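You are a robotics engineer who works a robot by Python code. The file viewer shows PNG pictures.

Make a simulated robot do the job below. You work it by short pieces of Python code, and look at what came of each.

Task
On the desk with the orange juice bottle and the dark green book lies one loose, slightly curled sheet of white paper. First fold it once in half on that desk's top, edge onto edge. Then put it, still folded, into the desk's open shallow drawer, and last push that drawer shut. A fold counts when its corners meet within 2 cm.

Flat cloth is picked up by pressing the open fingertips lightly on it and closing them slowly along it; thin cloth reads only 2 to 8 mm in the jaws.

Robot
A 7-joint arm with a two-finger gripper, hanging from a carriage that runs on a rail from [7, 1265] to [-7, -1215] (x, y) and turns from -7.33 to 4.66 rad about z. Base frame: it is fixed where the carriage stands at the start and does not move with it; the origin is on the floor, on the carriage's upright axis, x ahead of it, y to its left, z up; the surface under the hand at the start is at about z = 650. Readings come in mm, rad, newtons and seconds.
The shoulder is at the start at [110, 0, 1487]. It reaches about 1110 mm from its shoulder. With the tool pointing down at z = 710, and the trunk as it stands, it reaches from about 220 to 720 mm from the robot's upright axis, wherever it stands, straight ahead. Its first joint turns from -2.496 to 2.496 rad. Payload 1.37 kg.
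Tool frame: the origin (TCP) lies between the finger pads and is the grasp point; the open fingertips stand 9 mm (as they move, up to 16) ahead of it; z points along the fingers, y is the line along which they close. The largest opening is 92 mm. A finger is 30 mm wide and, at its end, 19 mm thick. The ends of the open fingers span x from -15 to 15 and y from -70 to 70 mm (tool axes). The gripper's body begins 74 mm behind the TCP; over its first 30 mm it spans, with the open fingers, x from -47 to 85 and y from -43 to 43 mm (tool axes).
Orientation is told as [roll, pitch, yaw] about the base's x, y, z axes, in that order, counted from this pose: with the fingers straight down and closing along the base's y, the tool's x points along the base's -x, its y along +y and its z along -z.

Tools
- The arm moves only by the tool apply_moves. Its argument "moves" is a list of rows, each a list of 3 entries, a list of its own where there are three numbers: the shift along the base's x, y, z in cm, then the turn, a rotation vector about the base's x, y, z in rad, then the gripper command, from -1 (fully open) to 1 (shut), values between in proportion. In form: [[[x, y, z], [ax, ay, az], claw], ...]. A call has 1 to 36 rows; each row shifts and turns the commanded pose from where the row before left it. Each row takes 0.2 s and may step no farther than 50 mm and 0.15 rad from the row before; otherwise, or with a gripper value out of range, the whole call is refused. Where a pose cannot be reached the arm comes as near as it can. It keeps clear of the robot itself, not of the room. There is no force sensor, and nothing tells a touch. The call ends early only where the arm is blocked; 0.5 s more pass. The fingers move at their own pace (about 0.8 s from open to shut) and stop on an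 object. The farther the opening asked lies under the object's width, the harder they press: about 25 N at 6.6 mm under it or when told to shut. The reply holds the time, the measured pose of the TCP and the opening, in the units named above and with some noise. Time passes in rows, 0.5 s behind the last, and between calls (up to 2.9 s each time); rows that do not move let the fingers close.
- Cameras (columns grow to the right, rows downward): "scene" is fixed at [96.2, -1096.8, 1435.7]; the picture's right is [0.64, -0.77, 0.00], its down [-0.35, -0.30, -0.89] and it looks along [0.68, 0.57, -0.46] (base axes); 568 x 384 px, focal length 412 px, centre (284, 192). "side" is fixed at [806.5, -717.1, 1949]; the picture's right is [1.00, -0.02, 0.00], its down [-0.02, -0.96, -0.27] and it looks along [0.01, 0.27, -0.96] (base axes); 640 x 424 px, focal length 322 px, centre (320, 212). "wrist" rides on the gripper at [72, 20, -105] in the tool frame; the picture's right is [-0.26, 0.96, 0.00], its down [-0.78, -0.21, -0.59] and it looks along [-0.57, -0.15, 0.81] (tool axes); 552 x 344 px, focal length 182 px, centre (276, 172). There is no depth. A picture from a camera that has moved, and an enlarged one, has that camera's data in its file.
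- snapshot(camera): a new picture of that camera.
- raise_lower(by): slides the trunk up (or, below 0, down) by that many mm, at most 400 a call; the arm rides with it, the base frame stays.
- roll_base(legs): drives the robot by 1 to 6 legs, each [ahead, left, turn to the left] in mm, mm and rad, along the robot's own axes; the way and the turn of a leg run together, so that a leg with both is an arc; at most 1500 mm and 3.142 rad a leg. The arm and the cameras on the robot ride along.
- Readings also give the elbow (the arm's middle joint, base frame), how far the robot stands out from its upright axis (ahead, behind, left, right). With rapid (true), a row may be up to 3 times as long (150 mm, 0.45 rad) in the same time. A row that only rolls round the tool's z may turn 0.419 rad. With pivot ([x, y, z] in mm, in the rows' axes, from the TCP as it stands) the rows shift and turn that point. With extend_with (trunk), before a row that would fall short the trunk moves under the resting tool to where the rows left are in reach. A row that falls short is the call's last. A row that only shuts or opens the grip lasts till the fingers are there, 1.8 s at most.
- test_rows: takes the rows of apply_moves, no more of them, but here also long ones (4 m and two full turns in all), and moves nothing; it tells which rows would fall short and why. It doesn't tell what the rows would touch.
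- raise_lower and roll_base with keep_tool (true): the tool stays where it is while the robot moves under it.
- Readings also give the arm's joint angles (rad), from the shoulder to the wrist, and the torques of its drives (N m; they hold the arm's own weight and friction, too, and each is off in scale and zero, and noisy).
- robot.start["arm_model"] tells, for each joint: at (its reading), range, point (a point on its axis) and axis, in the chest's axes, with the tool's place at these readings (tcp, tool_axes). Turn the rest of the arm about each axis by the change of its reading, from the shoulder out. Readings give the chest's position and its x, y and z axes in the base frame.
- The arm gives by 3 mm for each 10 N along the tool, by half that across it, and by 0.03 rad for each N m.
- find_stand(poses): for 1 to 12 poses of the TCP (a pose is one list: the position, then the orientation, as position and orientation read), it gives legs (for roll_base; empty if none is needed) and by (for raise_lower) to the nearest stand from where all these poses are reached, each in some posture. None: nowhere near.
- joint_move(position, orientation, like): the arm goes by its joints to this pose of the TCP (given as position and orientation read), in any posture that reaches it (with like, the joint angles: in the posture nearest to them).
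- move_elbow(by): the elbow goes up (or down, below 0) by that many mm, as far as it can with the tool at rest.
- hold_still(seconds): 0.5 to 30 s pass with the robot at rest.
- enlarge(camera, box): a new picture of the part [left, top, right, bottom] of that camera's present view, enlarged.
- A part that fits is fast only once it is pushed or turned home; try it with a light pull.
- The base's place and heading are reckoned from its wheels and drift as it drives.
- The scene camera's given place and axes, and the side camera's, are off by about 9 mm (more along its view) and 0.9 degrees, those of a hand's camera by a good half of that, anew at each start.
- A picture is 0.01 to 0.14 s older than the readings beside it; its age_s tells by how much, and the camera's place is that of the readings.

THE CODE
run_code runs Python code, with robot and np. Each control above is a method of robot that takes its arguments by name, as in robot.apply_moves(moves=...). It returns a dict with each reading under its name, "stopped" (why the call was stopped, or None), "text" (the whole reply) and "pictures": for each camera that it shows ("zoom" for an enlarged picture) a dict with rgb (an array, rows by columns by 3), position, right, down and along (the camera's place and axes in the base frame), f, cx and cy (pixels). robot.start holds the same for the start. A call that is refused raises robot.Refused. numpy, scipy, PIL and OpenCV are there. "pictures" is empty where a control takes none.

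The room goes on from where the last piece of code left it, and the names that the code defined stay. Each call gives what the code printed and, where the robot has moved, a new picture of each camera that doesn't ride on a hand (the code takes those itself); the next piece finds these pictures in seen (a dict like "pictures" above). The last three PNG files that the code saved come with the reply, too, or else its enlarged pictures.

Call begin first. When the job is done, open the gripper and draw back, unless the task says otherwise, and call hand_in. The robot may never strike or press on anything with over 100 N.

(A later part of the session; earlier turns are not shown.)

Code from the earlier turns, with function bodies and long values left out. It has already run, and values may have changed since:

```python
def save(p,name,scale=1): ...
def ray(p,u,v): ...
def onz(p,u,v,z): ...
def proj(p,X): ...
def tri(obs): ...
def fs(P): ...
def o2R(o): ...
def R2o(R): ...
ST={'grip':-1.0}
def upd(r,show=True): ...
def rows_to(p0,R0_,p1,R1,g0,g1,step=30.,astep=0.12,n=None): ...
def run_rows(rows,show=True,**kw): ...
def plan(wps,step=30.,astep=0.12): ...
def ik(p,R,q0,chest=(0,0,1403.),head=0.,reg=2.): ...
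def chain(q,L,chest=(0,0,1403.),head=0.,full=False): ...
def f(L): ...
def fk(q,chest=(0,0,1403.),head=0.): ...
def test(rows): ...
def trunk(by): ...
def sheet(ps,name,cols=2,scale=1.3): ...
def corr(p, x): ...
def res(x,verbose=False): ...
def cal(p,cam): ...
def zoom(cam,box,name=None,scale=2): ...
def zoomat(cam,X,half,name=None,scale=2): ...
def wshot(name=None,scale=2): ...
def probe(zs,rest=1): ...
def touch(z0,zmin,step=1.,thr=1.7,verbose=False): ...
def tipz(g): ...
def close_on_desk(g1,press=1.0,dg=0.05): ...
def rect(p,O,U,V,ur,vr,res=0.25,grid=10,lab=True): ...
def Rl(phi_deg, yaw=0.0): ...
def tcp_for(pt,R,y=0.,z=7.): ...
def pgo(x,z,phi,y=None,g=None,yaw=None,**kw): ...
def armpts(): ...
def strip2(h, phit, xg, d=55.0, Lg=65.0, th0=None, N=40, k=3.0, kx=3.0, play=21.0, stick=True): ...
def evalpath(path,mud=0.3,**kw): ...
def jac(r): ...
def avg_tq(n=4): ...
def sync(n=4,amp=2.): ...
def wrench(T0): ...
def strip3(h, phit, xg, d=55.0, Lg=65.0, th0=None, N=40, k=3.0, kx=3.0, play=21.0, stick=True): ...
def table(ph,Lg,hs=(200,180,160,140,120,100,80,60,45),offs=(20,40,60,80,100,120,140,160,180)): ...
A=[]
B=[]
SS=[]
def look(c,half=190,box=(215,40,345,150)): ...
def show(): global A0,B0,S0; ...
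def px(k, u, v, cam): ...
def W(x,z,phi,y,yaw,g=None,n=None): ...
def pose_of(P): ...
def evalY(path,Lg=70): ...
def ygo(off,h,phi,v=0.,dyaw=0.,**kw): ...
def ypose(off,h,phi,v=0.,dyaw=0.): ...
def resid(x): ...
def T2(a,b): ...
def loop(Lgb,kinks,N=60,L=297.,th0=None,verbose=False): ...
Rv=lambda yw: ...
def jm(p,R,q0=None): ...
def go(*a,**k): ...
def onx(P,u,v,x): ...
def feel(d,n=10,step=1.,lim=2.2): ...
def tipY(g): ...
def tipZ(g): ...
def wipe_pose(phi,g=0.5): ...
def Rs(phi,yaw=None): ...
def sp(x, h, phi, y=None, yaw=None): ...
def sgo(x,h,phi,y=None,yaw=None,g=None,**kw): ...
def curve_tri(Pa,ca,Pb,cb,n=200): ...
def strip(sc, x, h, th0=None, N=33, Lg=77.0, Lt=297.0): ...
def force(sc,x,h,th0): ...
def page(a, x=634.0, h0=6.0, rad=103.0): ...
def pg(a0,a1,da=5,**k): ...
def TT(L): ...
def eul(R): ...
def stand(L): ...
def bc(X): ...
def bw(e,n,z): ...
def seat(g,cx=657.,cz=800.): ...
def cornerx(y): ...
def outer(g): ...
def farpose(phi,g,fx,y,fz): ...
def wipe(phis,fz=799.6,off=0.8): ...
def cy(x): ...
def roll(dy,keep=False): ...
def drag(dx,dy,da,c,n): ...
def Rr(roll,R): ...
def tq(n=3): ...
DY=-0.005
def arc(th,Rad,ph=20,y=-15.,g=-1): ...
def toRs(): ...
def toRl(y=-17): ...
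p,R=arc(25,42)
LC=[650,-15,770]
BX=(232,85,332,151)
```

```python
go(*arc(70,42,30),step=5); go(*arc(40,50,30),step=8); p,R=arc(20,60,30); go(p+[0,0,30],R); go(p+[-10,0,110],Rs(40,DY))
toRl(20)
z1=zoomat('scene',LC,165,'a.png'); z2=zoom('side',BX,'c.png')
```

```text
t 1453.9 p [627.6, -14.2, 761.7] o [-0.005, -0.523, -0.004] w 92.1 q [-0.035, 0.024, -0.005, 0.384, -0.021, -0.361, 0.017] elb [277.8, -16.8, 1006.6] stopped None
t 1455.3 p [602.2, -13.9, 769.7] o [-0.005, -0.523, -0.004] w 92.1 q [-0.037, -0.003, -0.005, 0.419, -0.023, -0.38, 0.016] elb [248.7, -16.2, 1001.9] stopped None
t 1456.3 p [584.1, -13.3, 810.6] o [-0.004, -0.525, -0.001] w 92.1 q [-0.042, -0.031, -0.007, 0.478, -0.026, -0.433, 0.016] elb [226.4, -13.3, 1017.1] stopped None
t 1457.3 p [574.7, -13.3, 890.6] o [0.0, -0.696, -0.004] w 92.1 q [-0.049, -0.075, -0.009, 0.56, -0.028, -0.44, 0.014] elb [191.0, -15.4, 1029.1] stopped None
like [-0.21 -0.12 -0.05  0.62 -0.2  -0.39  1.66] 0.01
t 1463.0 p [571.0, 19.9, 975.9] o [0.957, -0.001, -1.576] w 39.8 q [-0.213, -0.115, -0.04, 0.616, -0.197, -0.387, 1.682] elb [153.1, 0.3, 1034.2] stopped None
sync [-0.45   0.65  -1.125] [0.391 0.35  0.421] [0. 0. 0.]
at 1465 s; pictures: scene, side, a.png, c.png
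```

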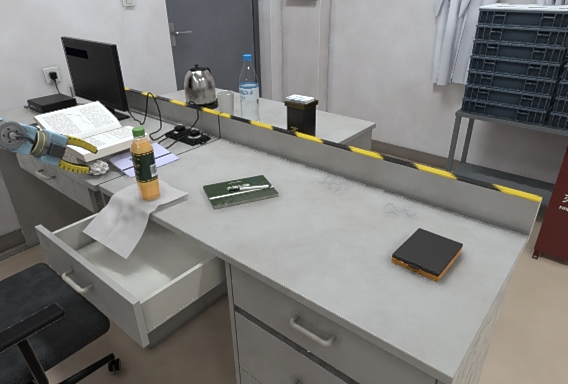

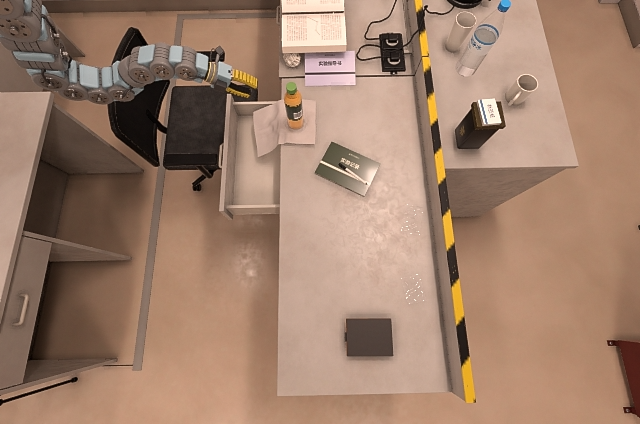

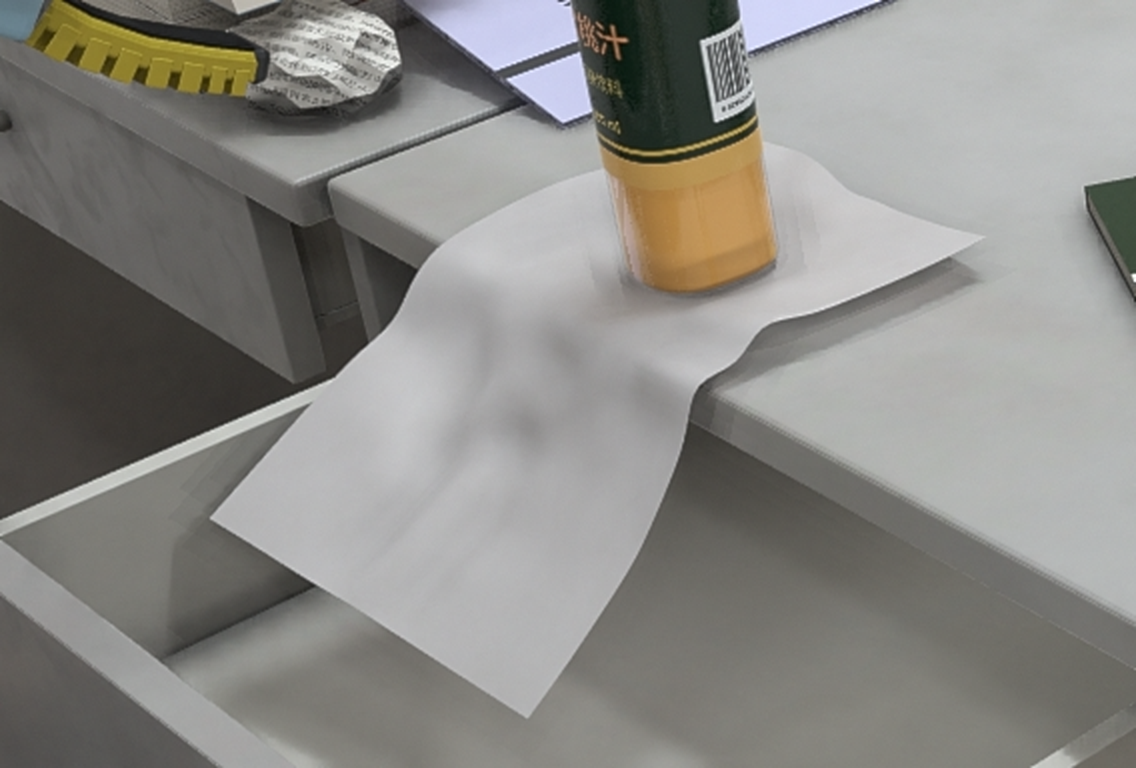

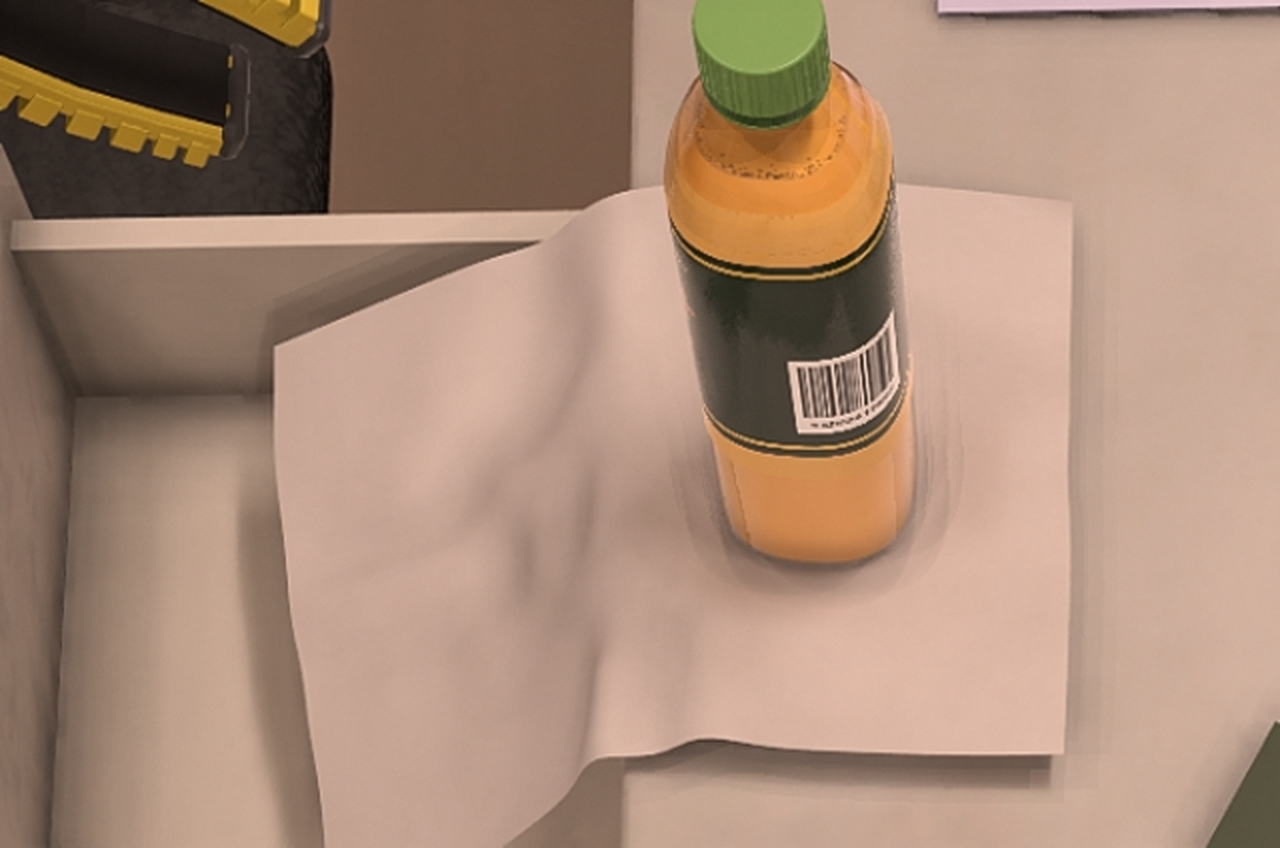

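```python
def cpinch(y,off=13.,pic=True,phend=47):
    VXl=cornerx(y)-0.5
    go(*farpose(22,0.36,VXl+off,y,850),g=0.36,show=False)
    go(*farpose(20,0.36,VXl+off,y,812),step=12,show=False)
    t0=np.array(ST['r']['joint torques'])
    wps=[(*farpose(20,0.36,VXl+off,y,fz),0.36,1) for fz in (807,803,800.5,799.8)]
    for ph in (23,26,29,32,35,38,41,44,phend):
        g=0.36 if ph<25 else 0.46 if ph<37 else 0.58
        wps.append((*farpose(ph,g,VXl+off,y,799.8),g,1))
    rows=plan(wps); t=test(rows)
    if not t.startswith('every'): print(t); raise RuntimeError
    ST['bad']=False; run_rows(rows); print((np.array(ST['r']['joint torques'])-t0).round(2),ST['cp'].round(1))
    if ST['bad']: raise RuntimeError
    if pic: look(LC,165,BX)
def crelease():
    go(ST['cp']+[-5,0,5],g=0.36,n=2,show=False); go(ST['cp']+[-22,0,35],step=14,show=False)
A.clear();B.clear();SS.clear()
go([620,74,900],Rl(28,DY),g=0.36)
cpinch(73); crelease(); look(LC,165,BX); show()
```

```text
t 1466.6 p [618.7, 72.5, 900.5] o [0.497, -0.002, -1.579] w 30.1 q [-0.251, 0.021, -0.065, 0.52, -0.23, -0.55, 1.707] elb [284.4, 49.8, 1051.9] stopped None
t 1471.6 p [657.3, 71.2, 800.9] o [0.818, 0.001, -1.573] w 18.9 q [-0.192, 0.01, -0.07, 0.38, -0.328, -0.251, 1.831] elb [248.6, 39.0, 1003.9] stopped None
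[  1.28 -11.6    0.8   -9.67  -0.11  -3.55   0.03] [657.   73.  799.7]
at 1476 s; pictures: scene, side, a.png, b.png, c.png
```

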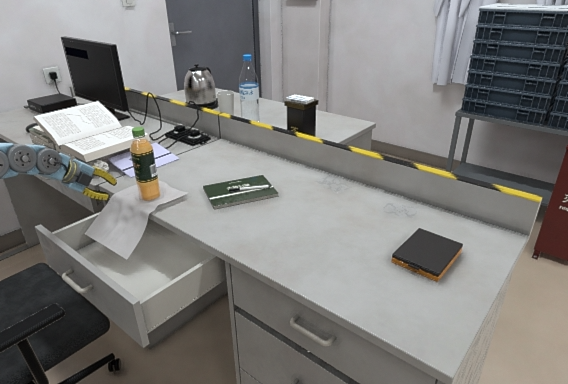

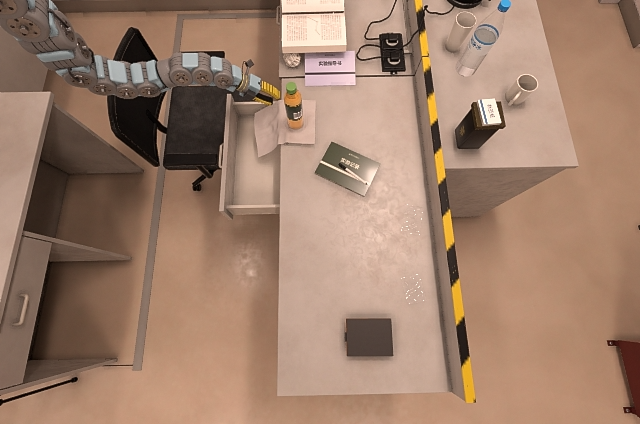

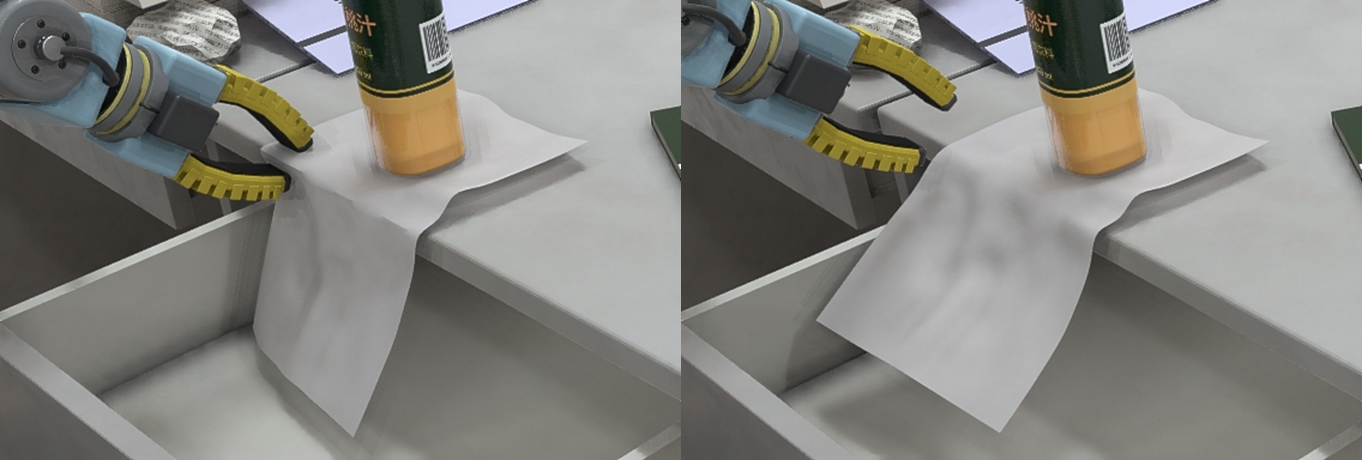

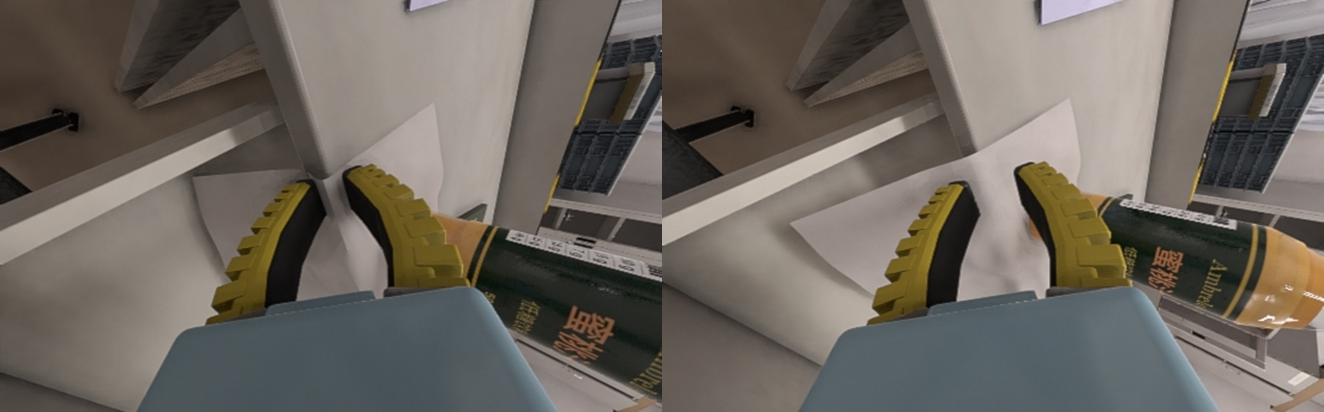

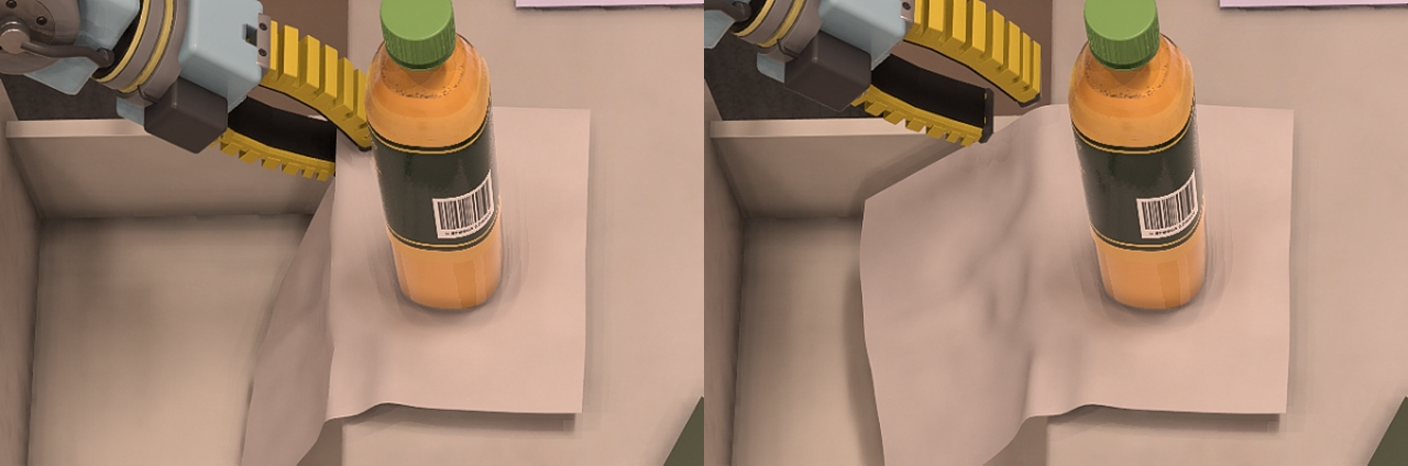

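```python
A.clear();B.clear();SS.clear()
for y in (30,-15):
    go([625,y,865],Rl(30,DY),g=0.36,show=False)
    cpinch(y,off=12.); crelease()
look(LC,165,BX); show()
```

```text
t 1482.0 p [655.8, 29.9, 801.8] o [0.82, 0.005, -1.577] w 19.8 q [-0.14, 0.002, -0.024, 0.391, -0.175, -0.251, 1.752] elb [246.1, 6.1, 997.4] stopped None
[-0.09 -4.9  -0.05 -0.77 -0.17 -0.49  0.09] [655.8  30.  799.7]
t 1493.1 p [656.6, -15.9, 802.6] o [0.823, 0.005, -1.576] w 17.6 q [-0.075, -0.002, 0.024, 0.393, -0.007, -0.248, 1.655] elb [243.9, -26.2, 995.0] stopped None
[ 0.67 -5.03  0.19 -2.92 -0.05 -1.08 -0.03] [655.6 -15.  799.7]
at 1497 s; pictures: scene, side, a.png, b.png, c.png
```

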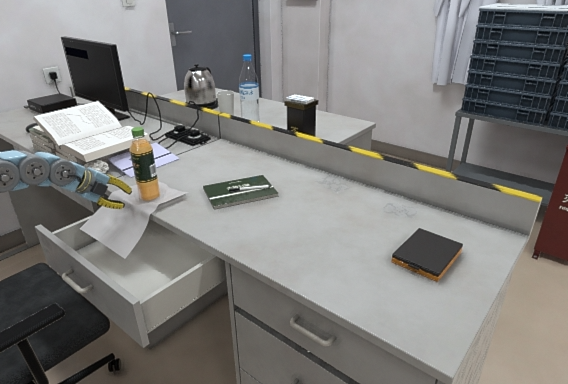

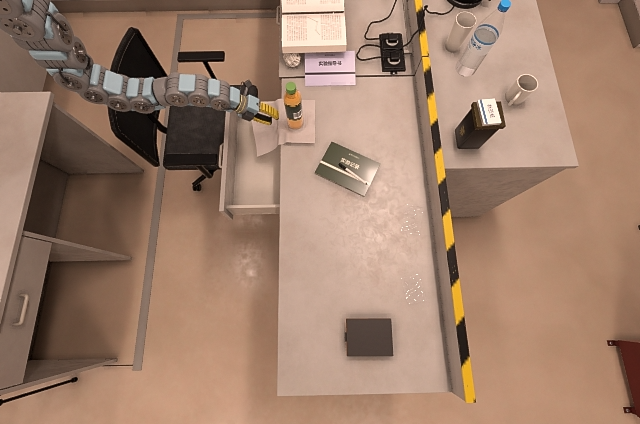

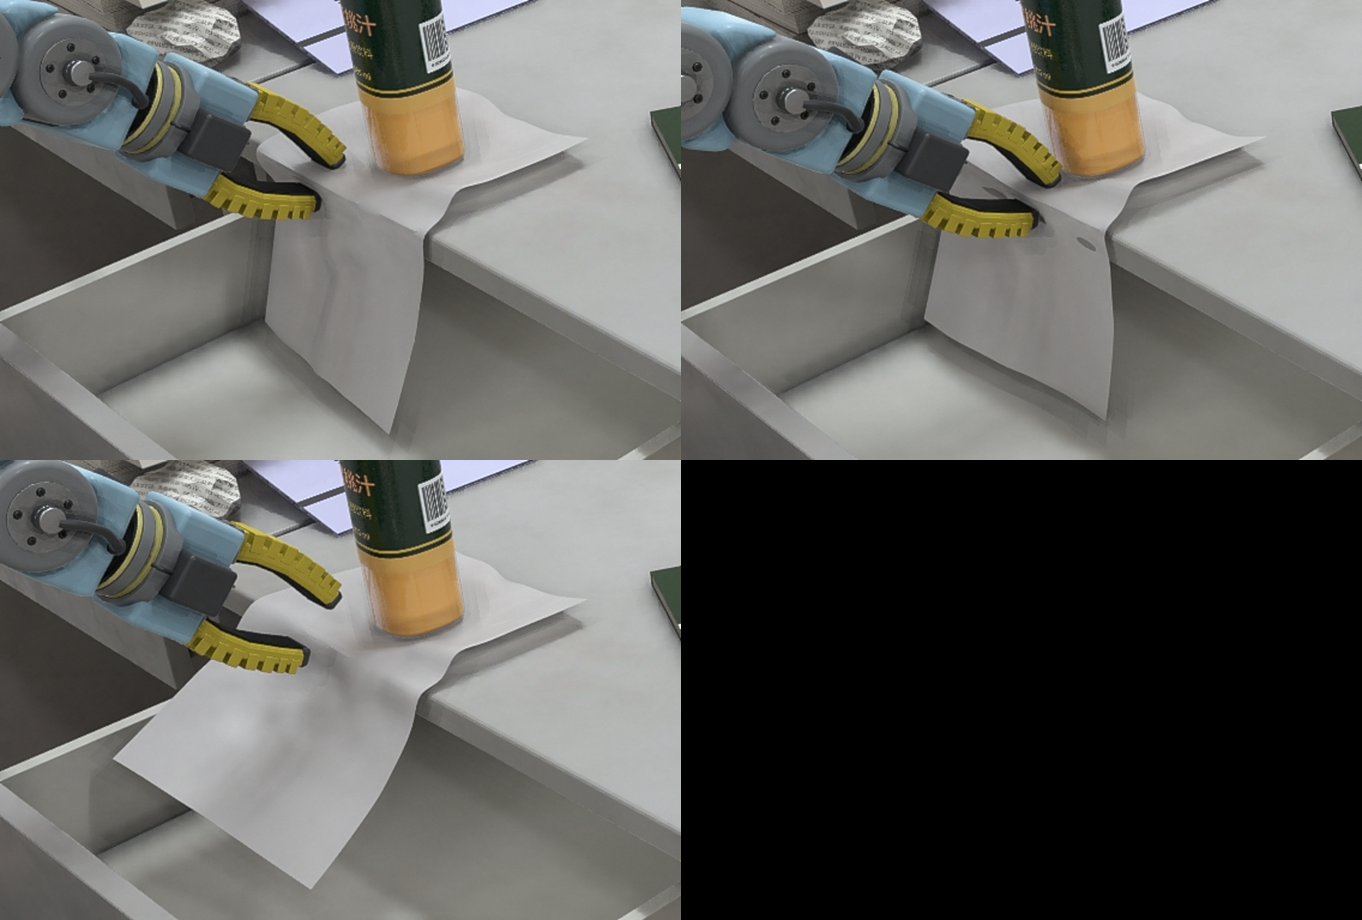

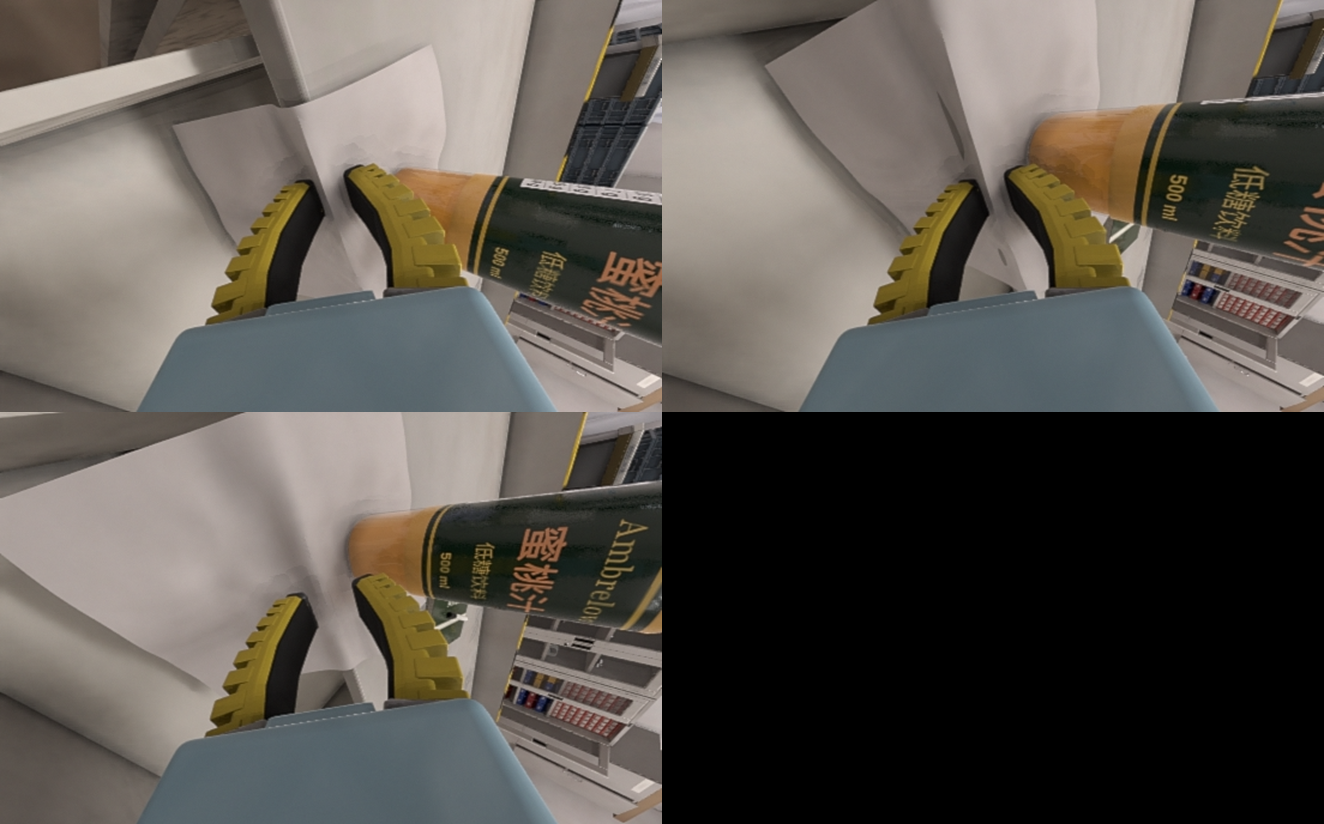

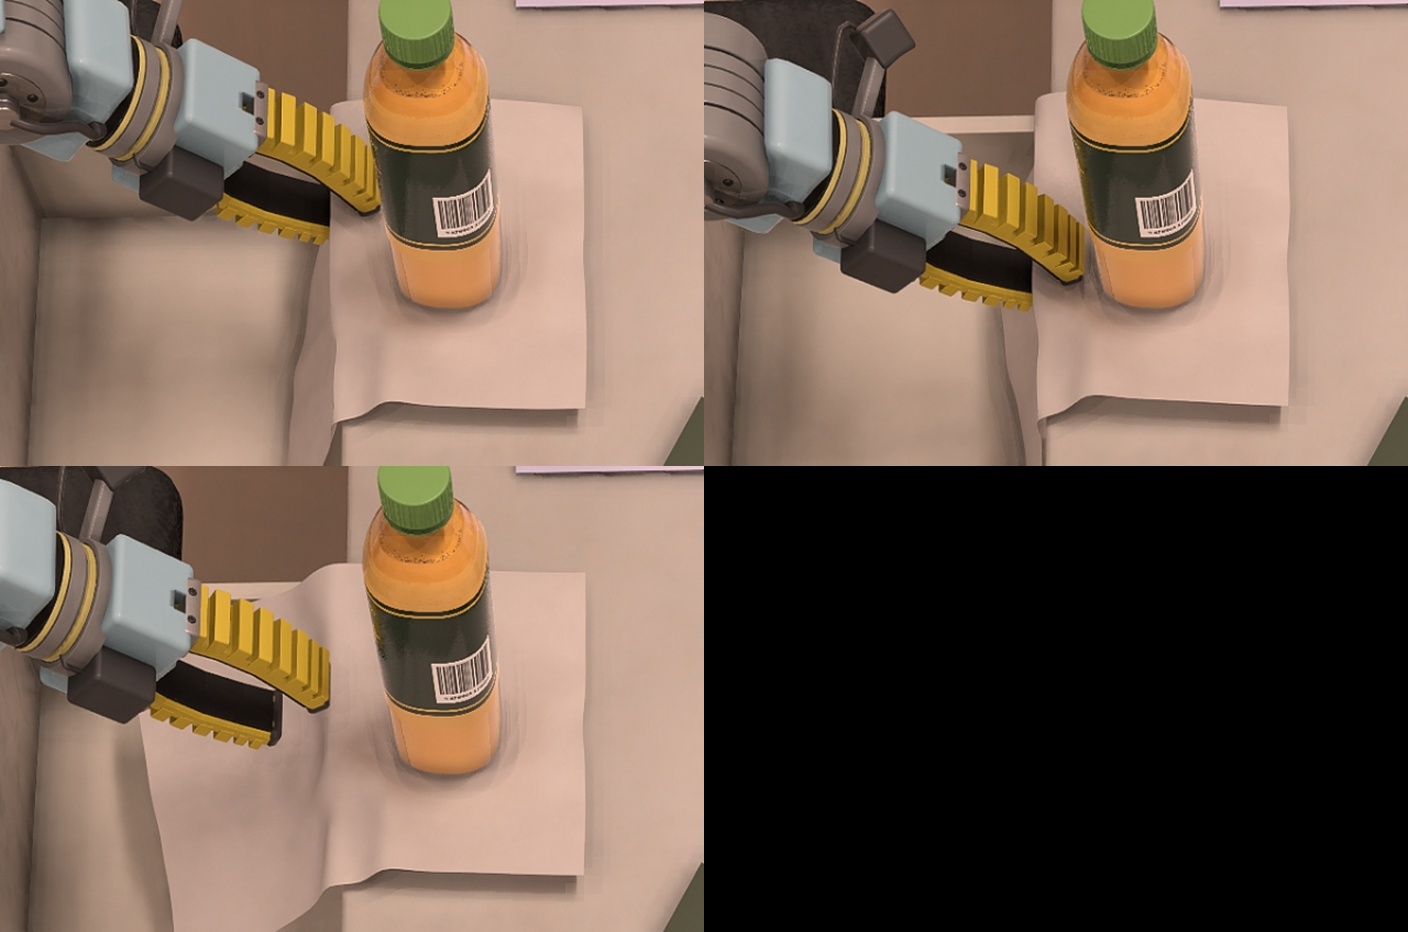

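```python
A.clear();B.clear();SS.clear()
for y in (-60,-100):
    go([625,y,865],Rl(30,DY),g=0.36,show=False)
    cpinch(y,off=12.); crelease()
go([600,-60,900],Rl(45,DY),show=False); toRs()
look(LC,165,BX); show()
z1=zoomat('scene',LC,165,'a2.png'); z2=zoom('side',BX,'c2.png'); sheet(A0,'a.png',2,1.2)
```

```text
t 1504.5 p [655.1, -60.8, 800.8] o [0.819, 0.007, -1.573] w 18.6 q [-0.005, 0.0, 0.073, 0.389, 0.175, -0.246, 1.541] elb [245.8, -56.9, 999.4] stopped None
[-0.12 -7.14  0.68 -4.52 -0.29 -1.77  0.02] [655.4 -60.  799.7]
t 1514.3 p [654.9, -100.4, 801.2] o [0.825, 0.003, -1.573] w 19.4 q [0.04, 0.003, 0.117, 0.38, 0.319, -0.237, 1.457] elb [246.2, -85.6, 1001.1] stopped None
[ 0.12 -7.07  0.42 -4.26 -0.01 -0.83  0.06] [ 655.2 -100.   799.7]
like [-0.04 -0.12 -0.    0.62 -0.02 -0.39  0.01] 0.0
t 1524.9 p [569.9, -17.3, 981.0] o [0.001, -0.966, -0.004] w 92.0 q [-0.04, -0.12, -0.002, 0.621, -0.017, -0.386, 0.014] elb [149.5, -19.4, 1037.2] stopped None
sync [ 0.675  0.15  -1.075] [0.396 1.262 0.668] [ 0.001 -0.002  0.002]
at 1527 s; pictures: scene, side, a2.png, c2.png, a.png
```

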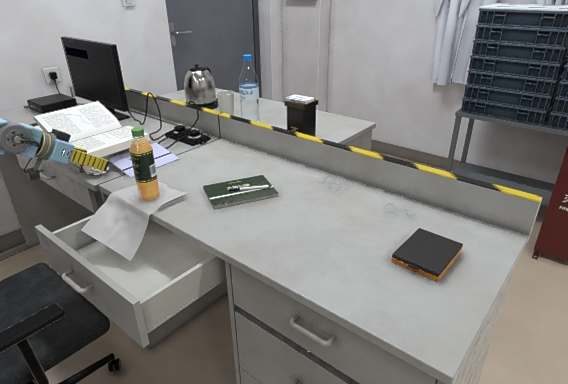

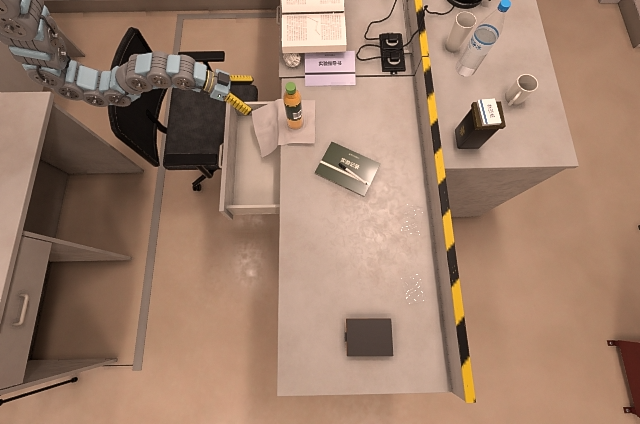

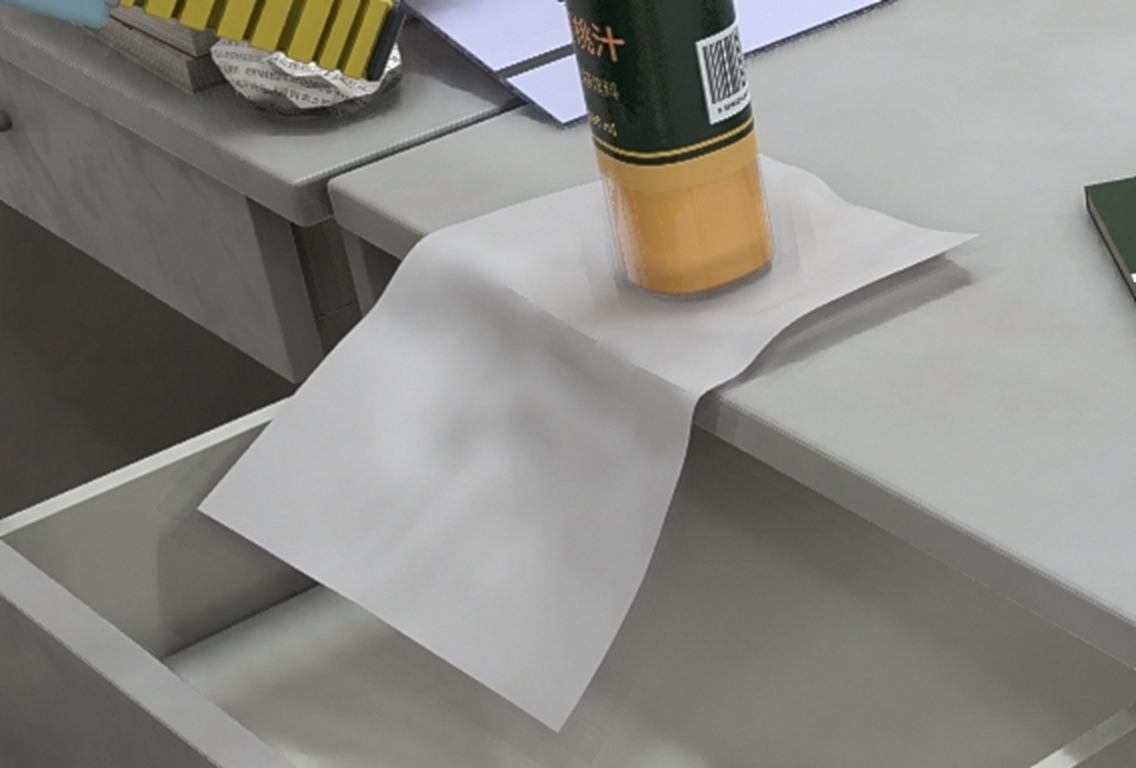

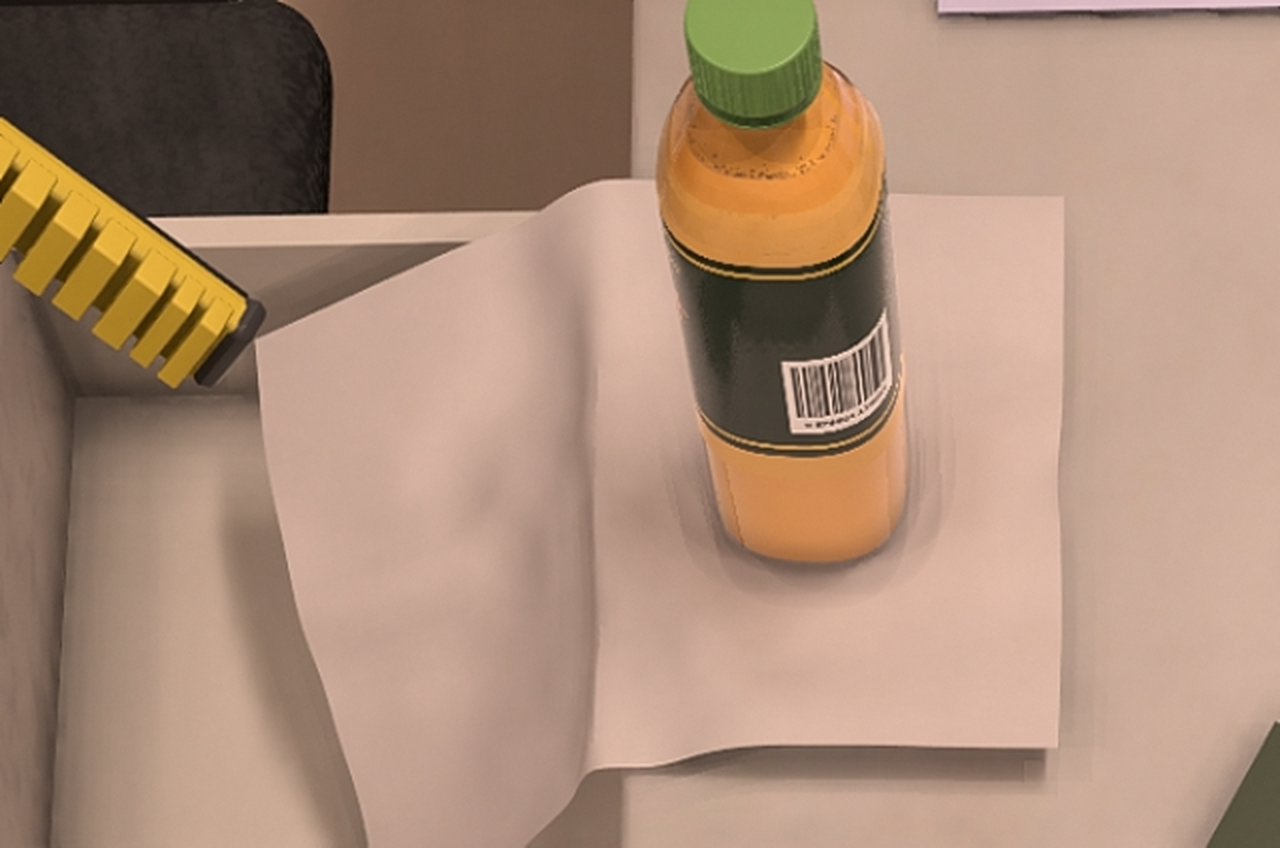

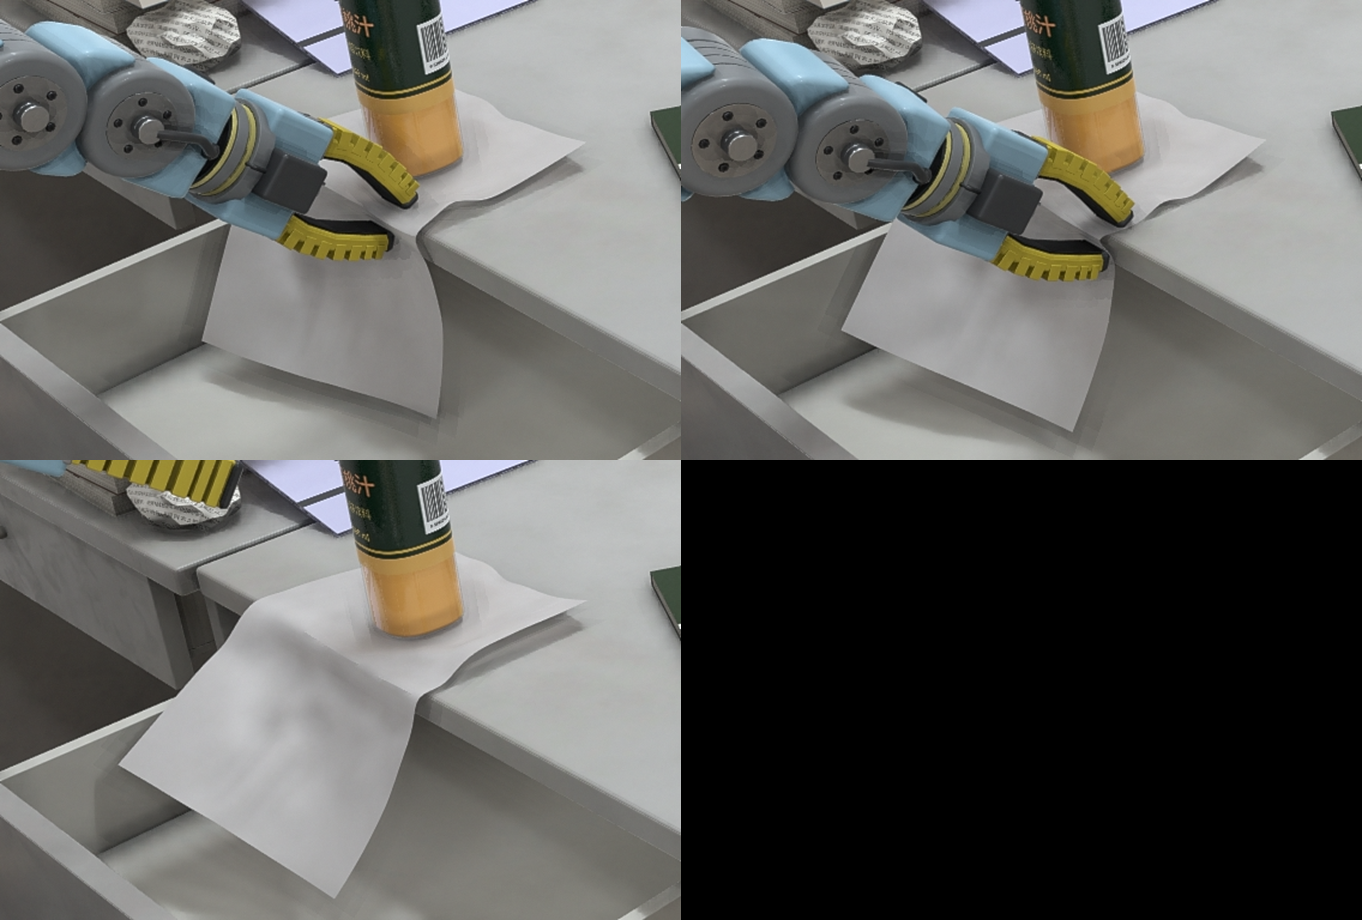

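```python
z1=zoomat('scene',[720,-20,920],150,'a.png'); z2=zoom('side',(255,75,335,128),'c.png')
```

```text
at 1527 s; pictures: a.png, c.png
```

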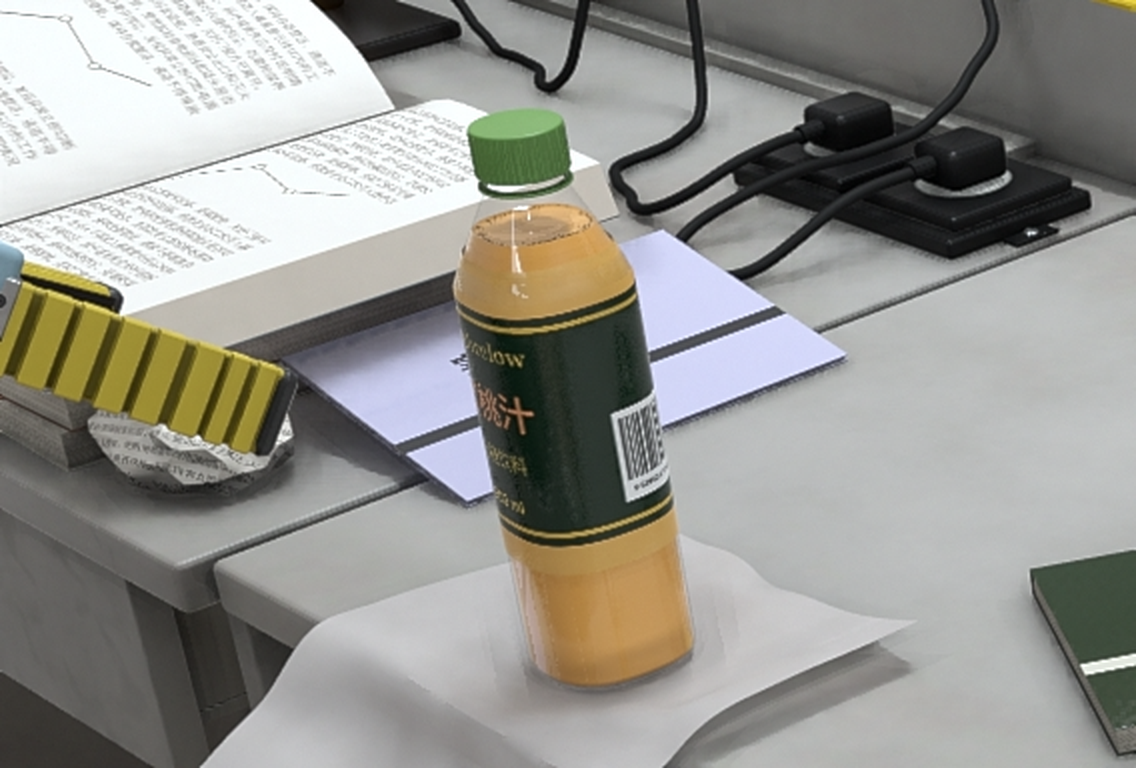

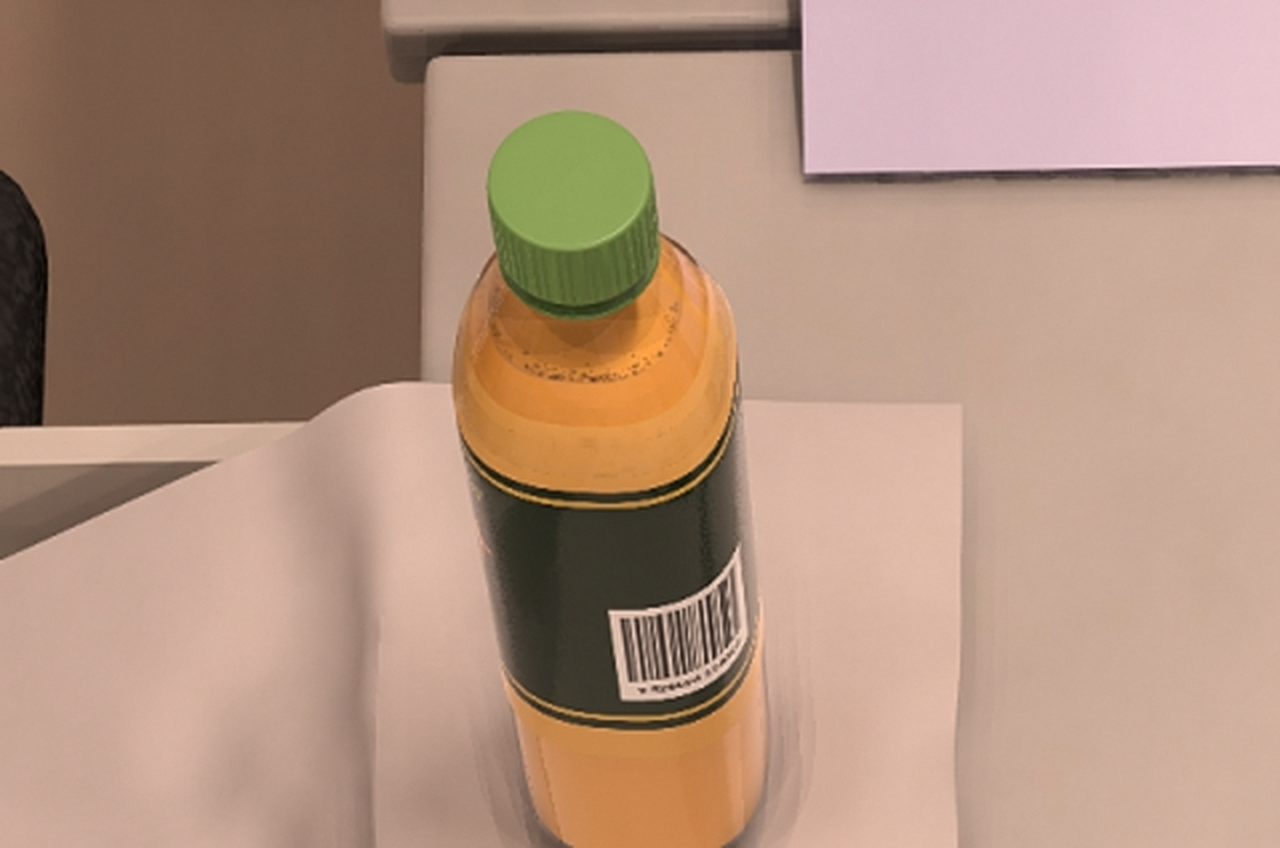

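```python
cap=TT([((516,124),(571,180))])[0]
RB=Rs(70,0.)
PG=np.array([cap[0]+4,cap[1]-0.8,925.])
go(PG+[-110,0,15],RB,g=-1); go(PG,RB,step=15)
tfree=tq(2); print(tfree)
z2=zoom('side',(245,75,335,135),'c.png'); w=wshot('w.png')
```

```text
[[ 720.4  -17.  1025.5    0.4]]
t 1528.0 p [613.8, -17.5, 940.3] o [-0.012, -1.211, 0.006] w 92.0 q [-0.035, -0.101, -0.007, 0.511, -0.035, -0.176, 0.016] elb [148.7, -16.3, 1007.7] stopped None
t 1530.0 p [723.3, -19.7, 923.1] o [-0.012, -1.213, 0.006] w 92.0 q [-0.028, 0.009, -0.003, 0.408, -0.028, -0.147, 0.017] elb [260.5, -17.6, 1006.7] stopped None
[ 0.075 13.385 -0.61   6.025 -0.065  1.08  -0.055]
at 1531 s; pictures: scene, side, c.png, w.png
```

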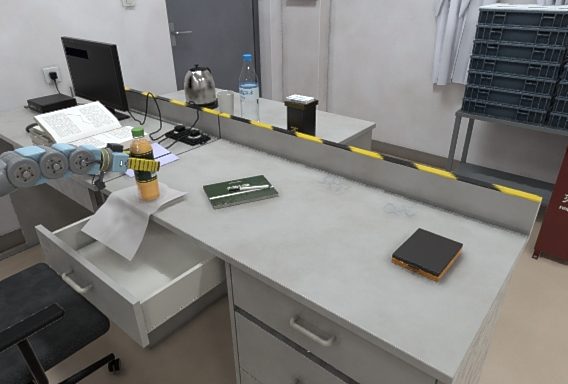

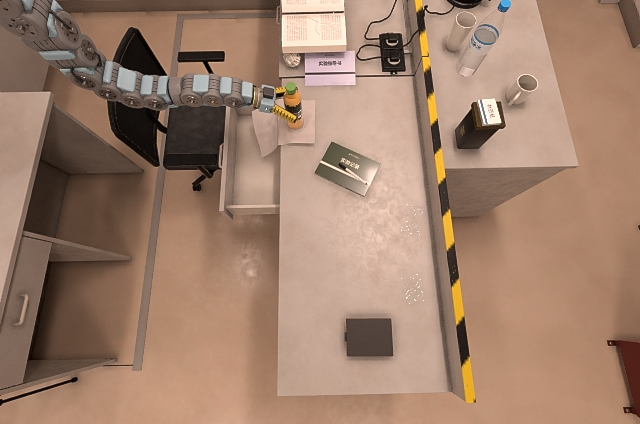

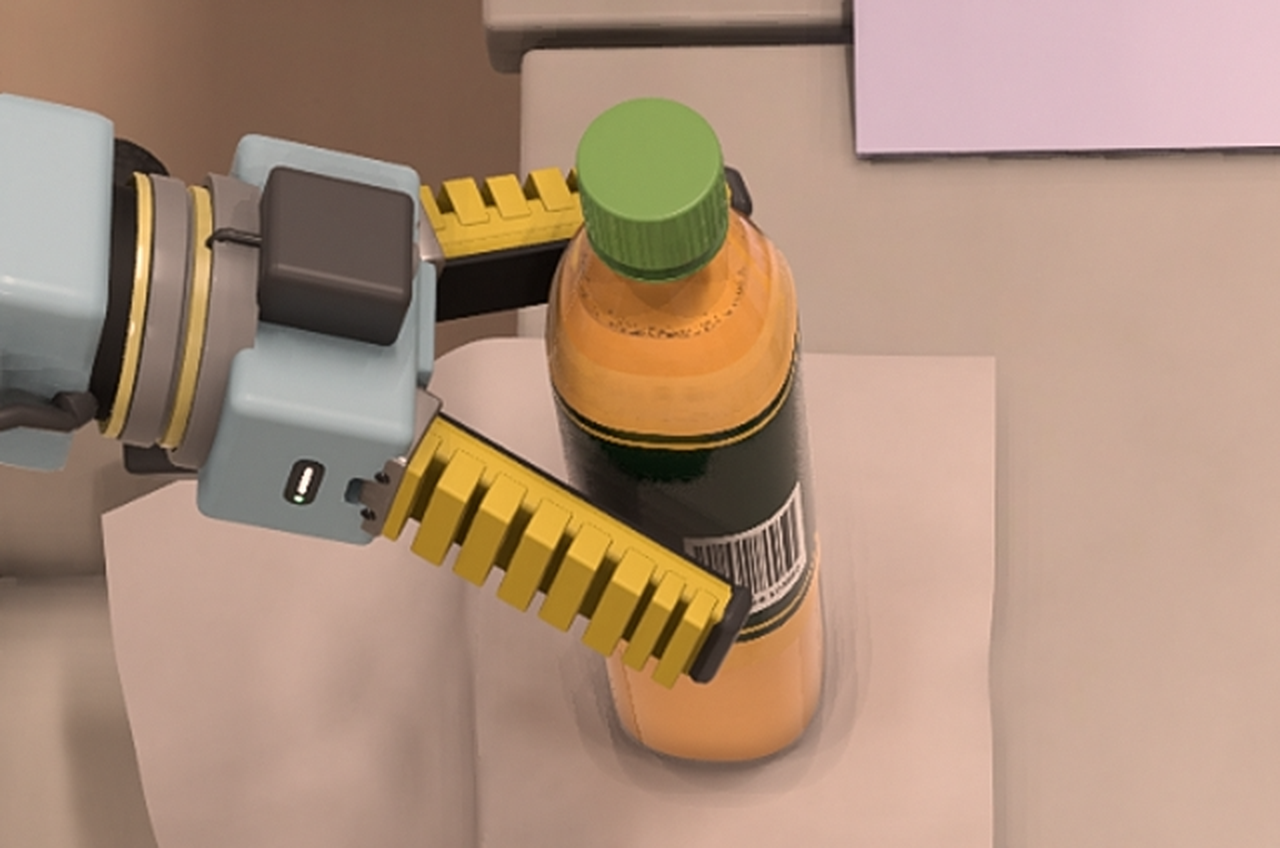

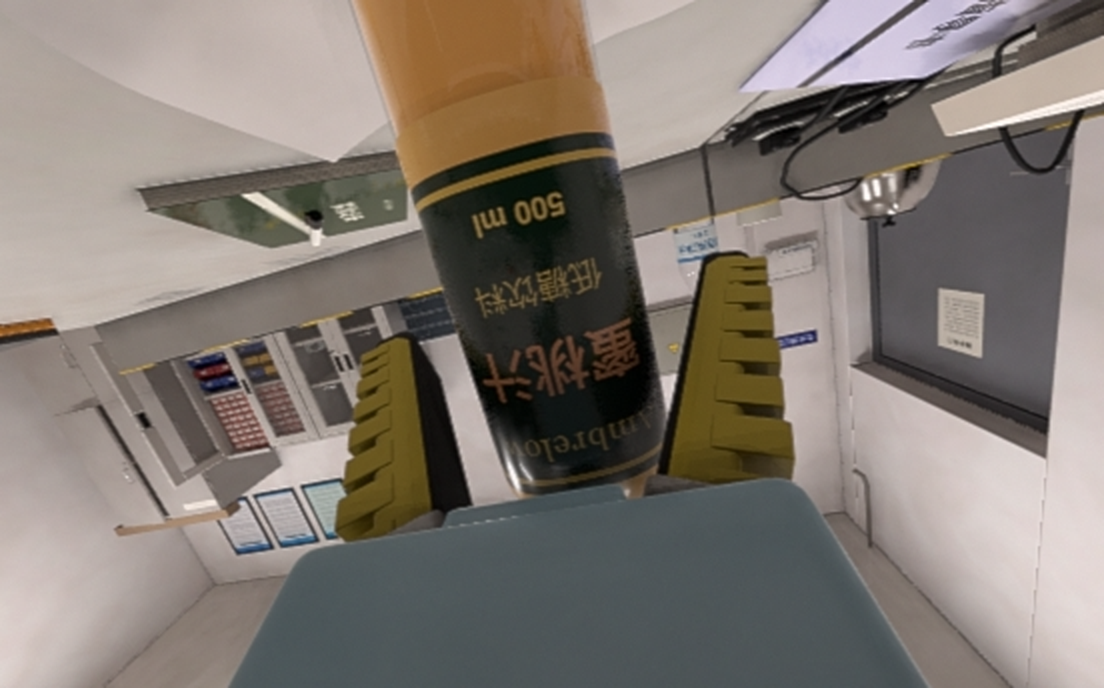

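```python
go(ST['cp']+[0,1.5,0],n=1,show=False)
for g in (-0.5,-0.38,-0.26,-0.14,-0.05): go(g=g,n=2,show=False)
print(ST['r']['opening'] if 'opening' in ST['r'] else '', (tq(2)-tfree).round(2))
PG=ST['cp'].copy()
A.clear();B.clear();SS.clear(); LC=[690,-15,830]; BX=(240,80,340,146)
look(LC,190,BX)
go(PG+[0,0,4.5],n=3); print((tq(1)-tfree).round(2)); look(LC,190,BX)
go(PG+[33,0,4.5],n=6); print((tq(1)-tfree).round(2)); look(LC,190,BX)
for dz in (2,1,0,-1,-2):
    go(PG+[33,0,dz],n=1,show=False); d=np.array(ST['r']['joint torques'])-tfree; print(dz,d.round(2))
    if d[5]<0.3: break
look(LC,190,BX); show()
```

```text
[ 0.04 -1.2  -0.04 -0.29 -0.04 -0.12 -0.05]
t 1537.5 p [723.9, -15.7, 927.8] o [-0.007, -1.211, 0.001] w 61.6 q [-0.03, 0.007, -0.007, 0.412, -0.035, -0.154, 0.017] elb [262.2, -15.8, 1008.0] stopped None
[ 0.07 10.88 -0.05 11.85 -0.02  4.2  -0.  ]
t 1540.5 p [756.3, -16.6, 929.5] o [-0.007, -1.211, 0.001] w 61.6 q [-0.026, 0.042, -0.009, 0.38, -0.035, -0.145, 0.017] elb [295.3, -14.5, 1011.1] stopped None
[-0.02 12.26 -0.17 11.71  0.02  4.2   0.  ]
2 [-0.4  13.06 -0.1  11.78  0.06  4.19 -0.02]
1 [ 0.36 12.18 -0.07 11.46 -0.08  4.12 -0.02]
0 [-0.12 13.13 -0.35 11.38 -0.08  3.97 -0.  ]
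-1 [ 0.06 12.66 -0.01 11.49  0.01  4.02 -0.  ]
-2 [-0.34 10.86 -0.13 10.84  0.02  3.91 -0.02]
at 1545 s; pictures: scene, side, a.png, b.png, c.png
```

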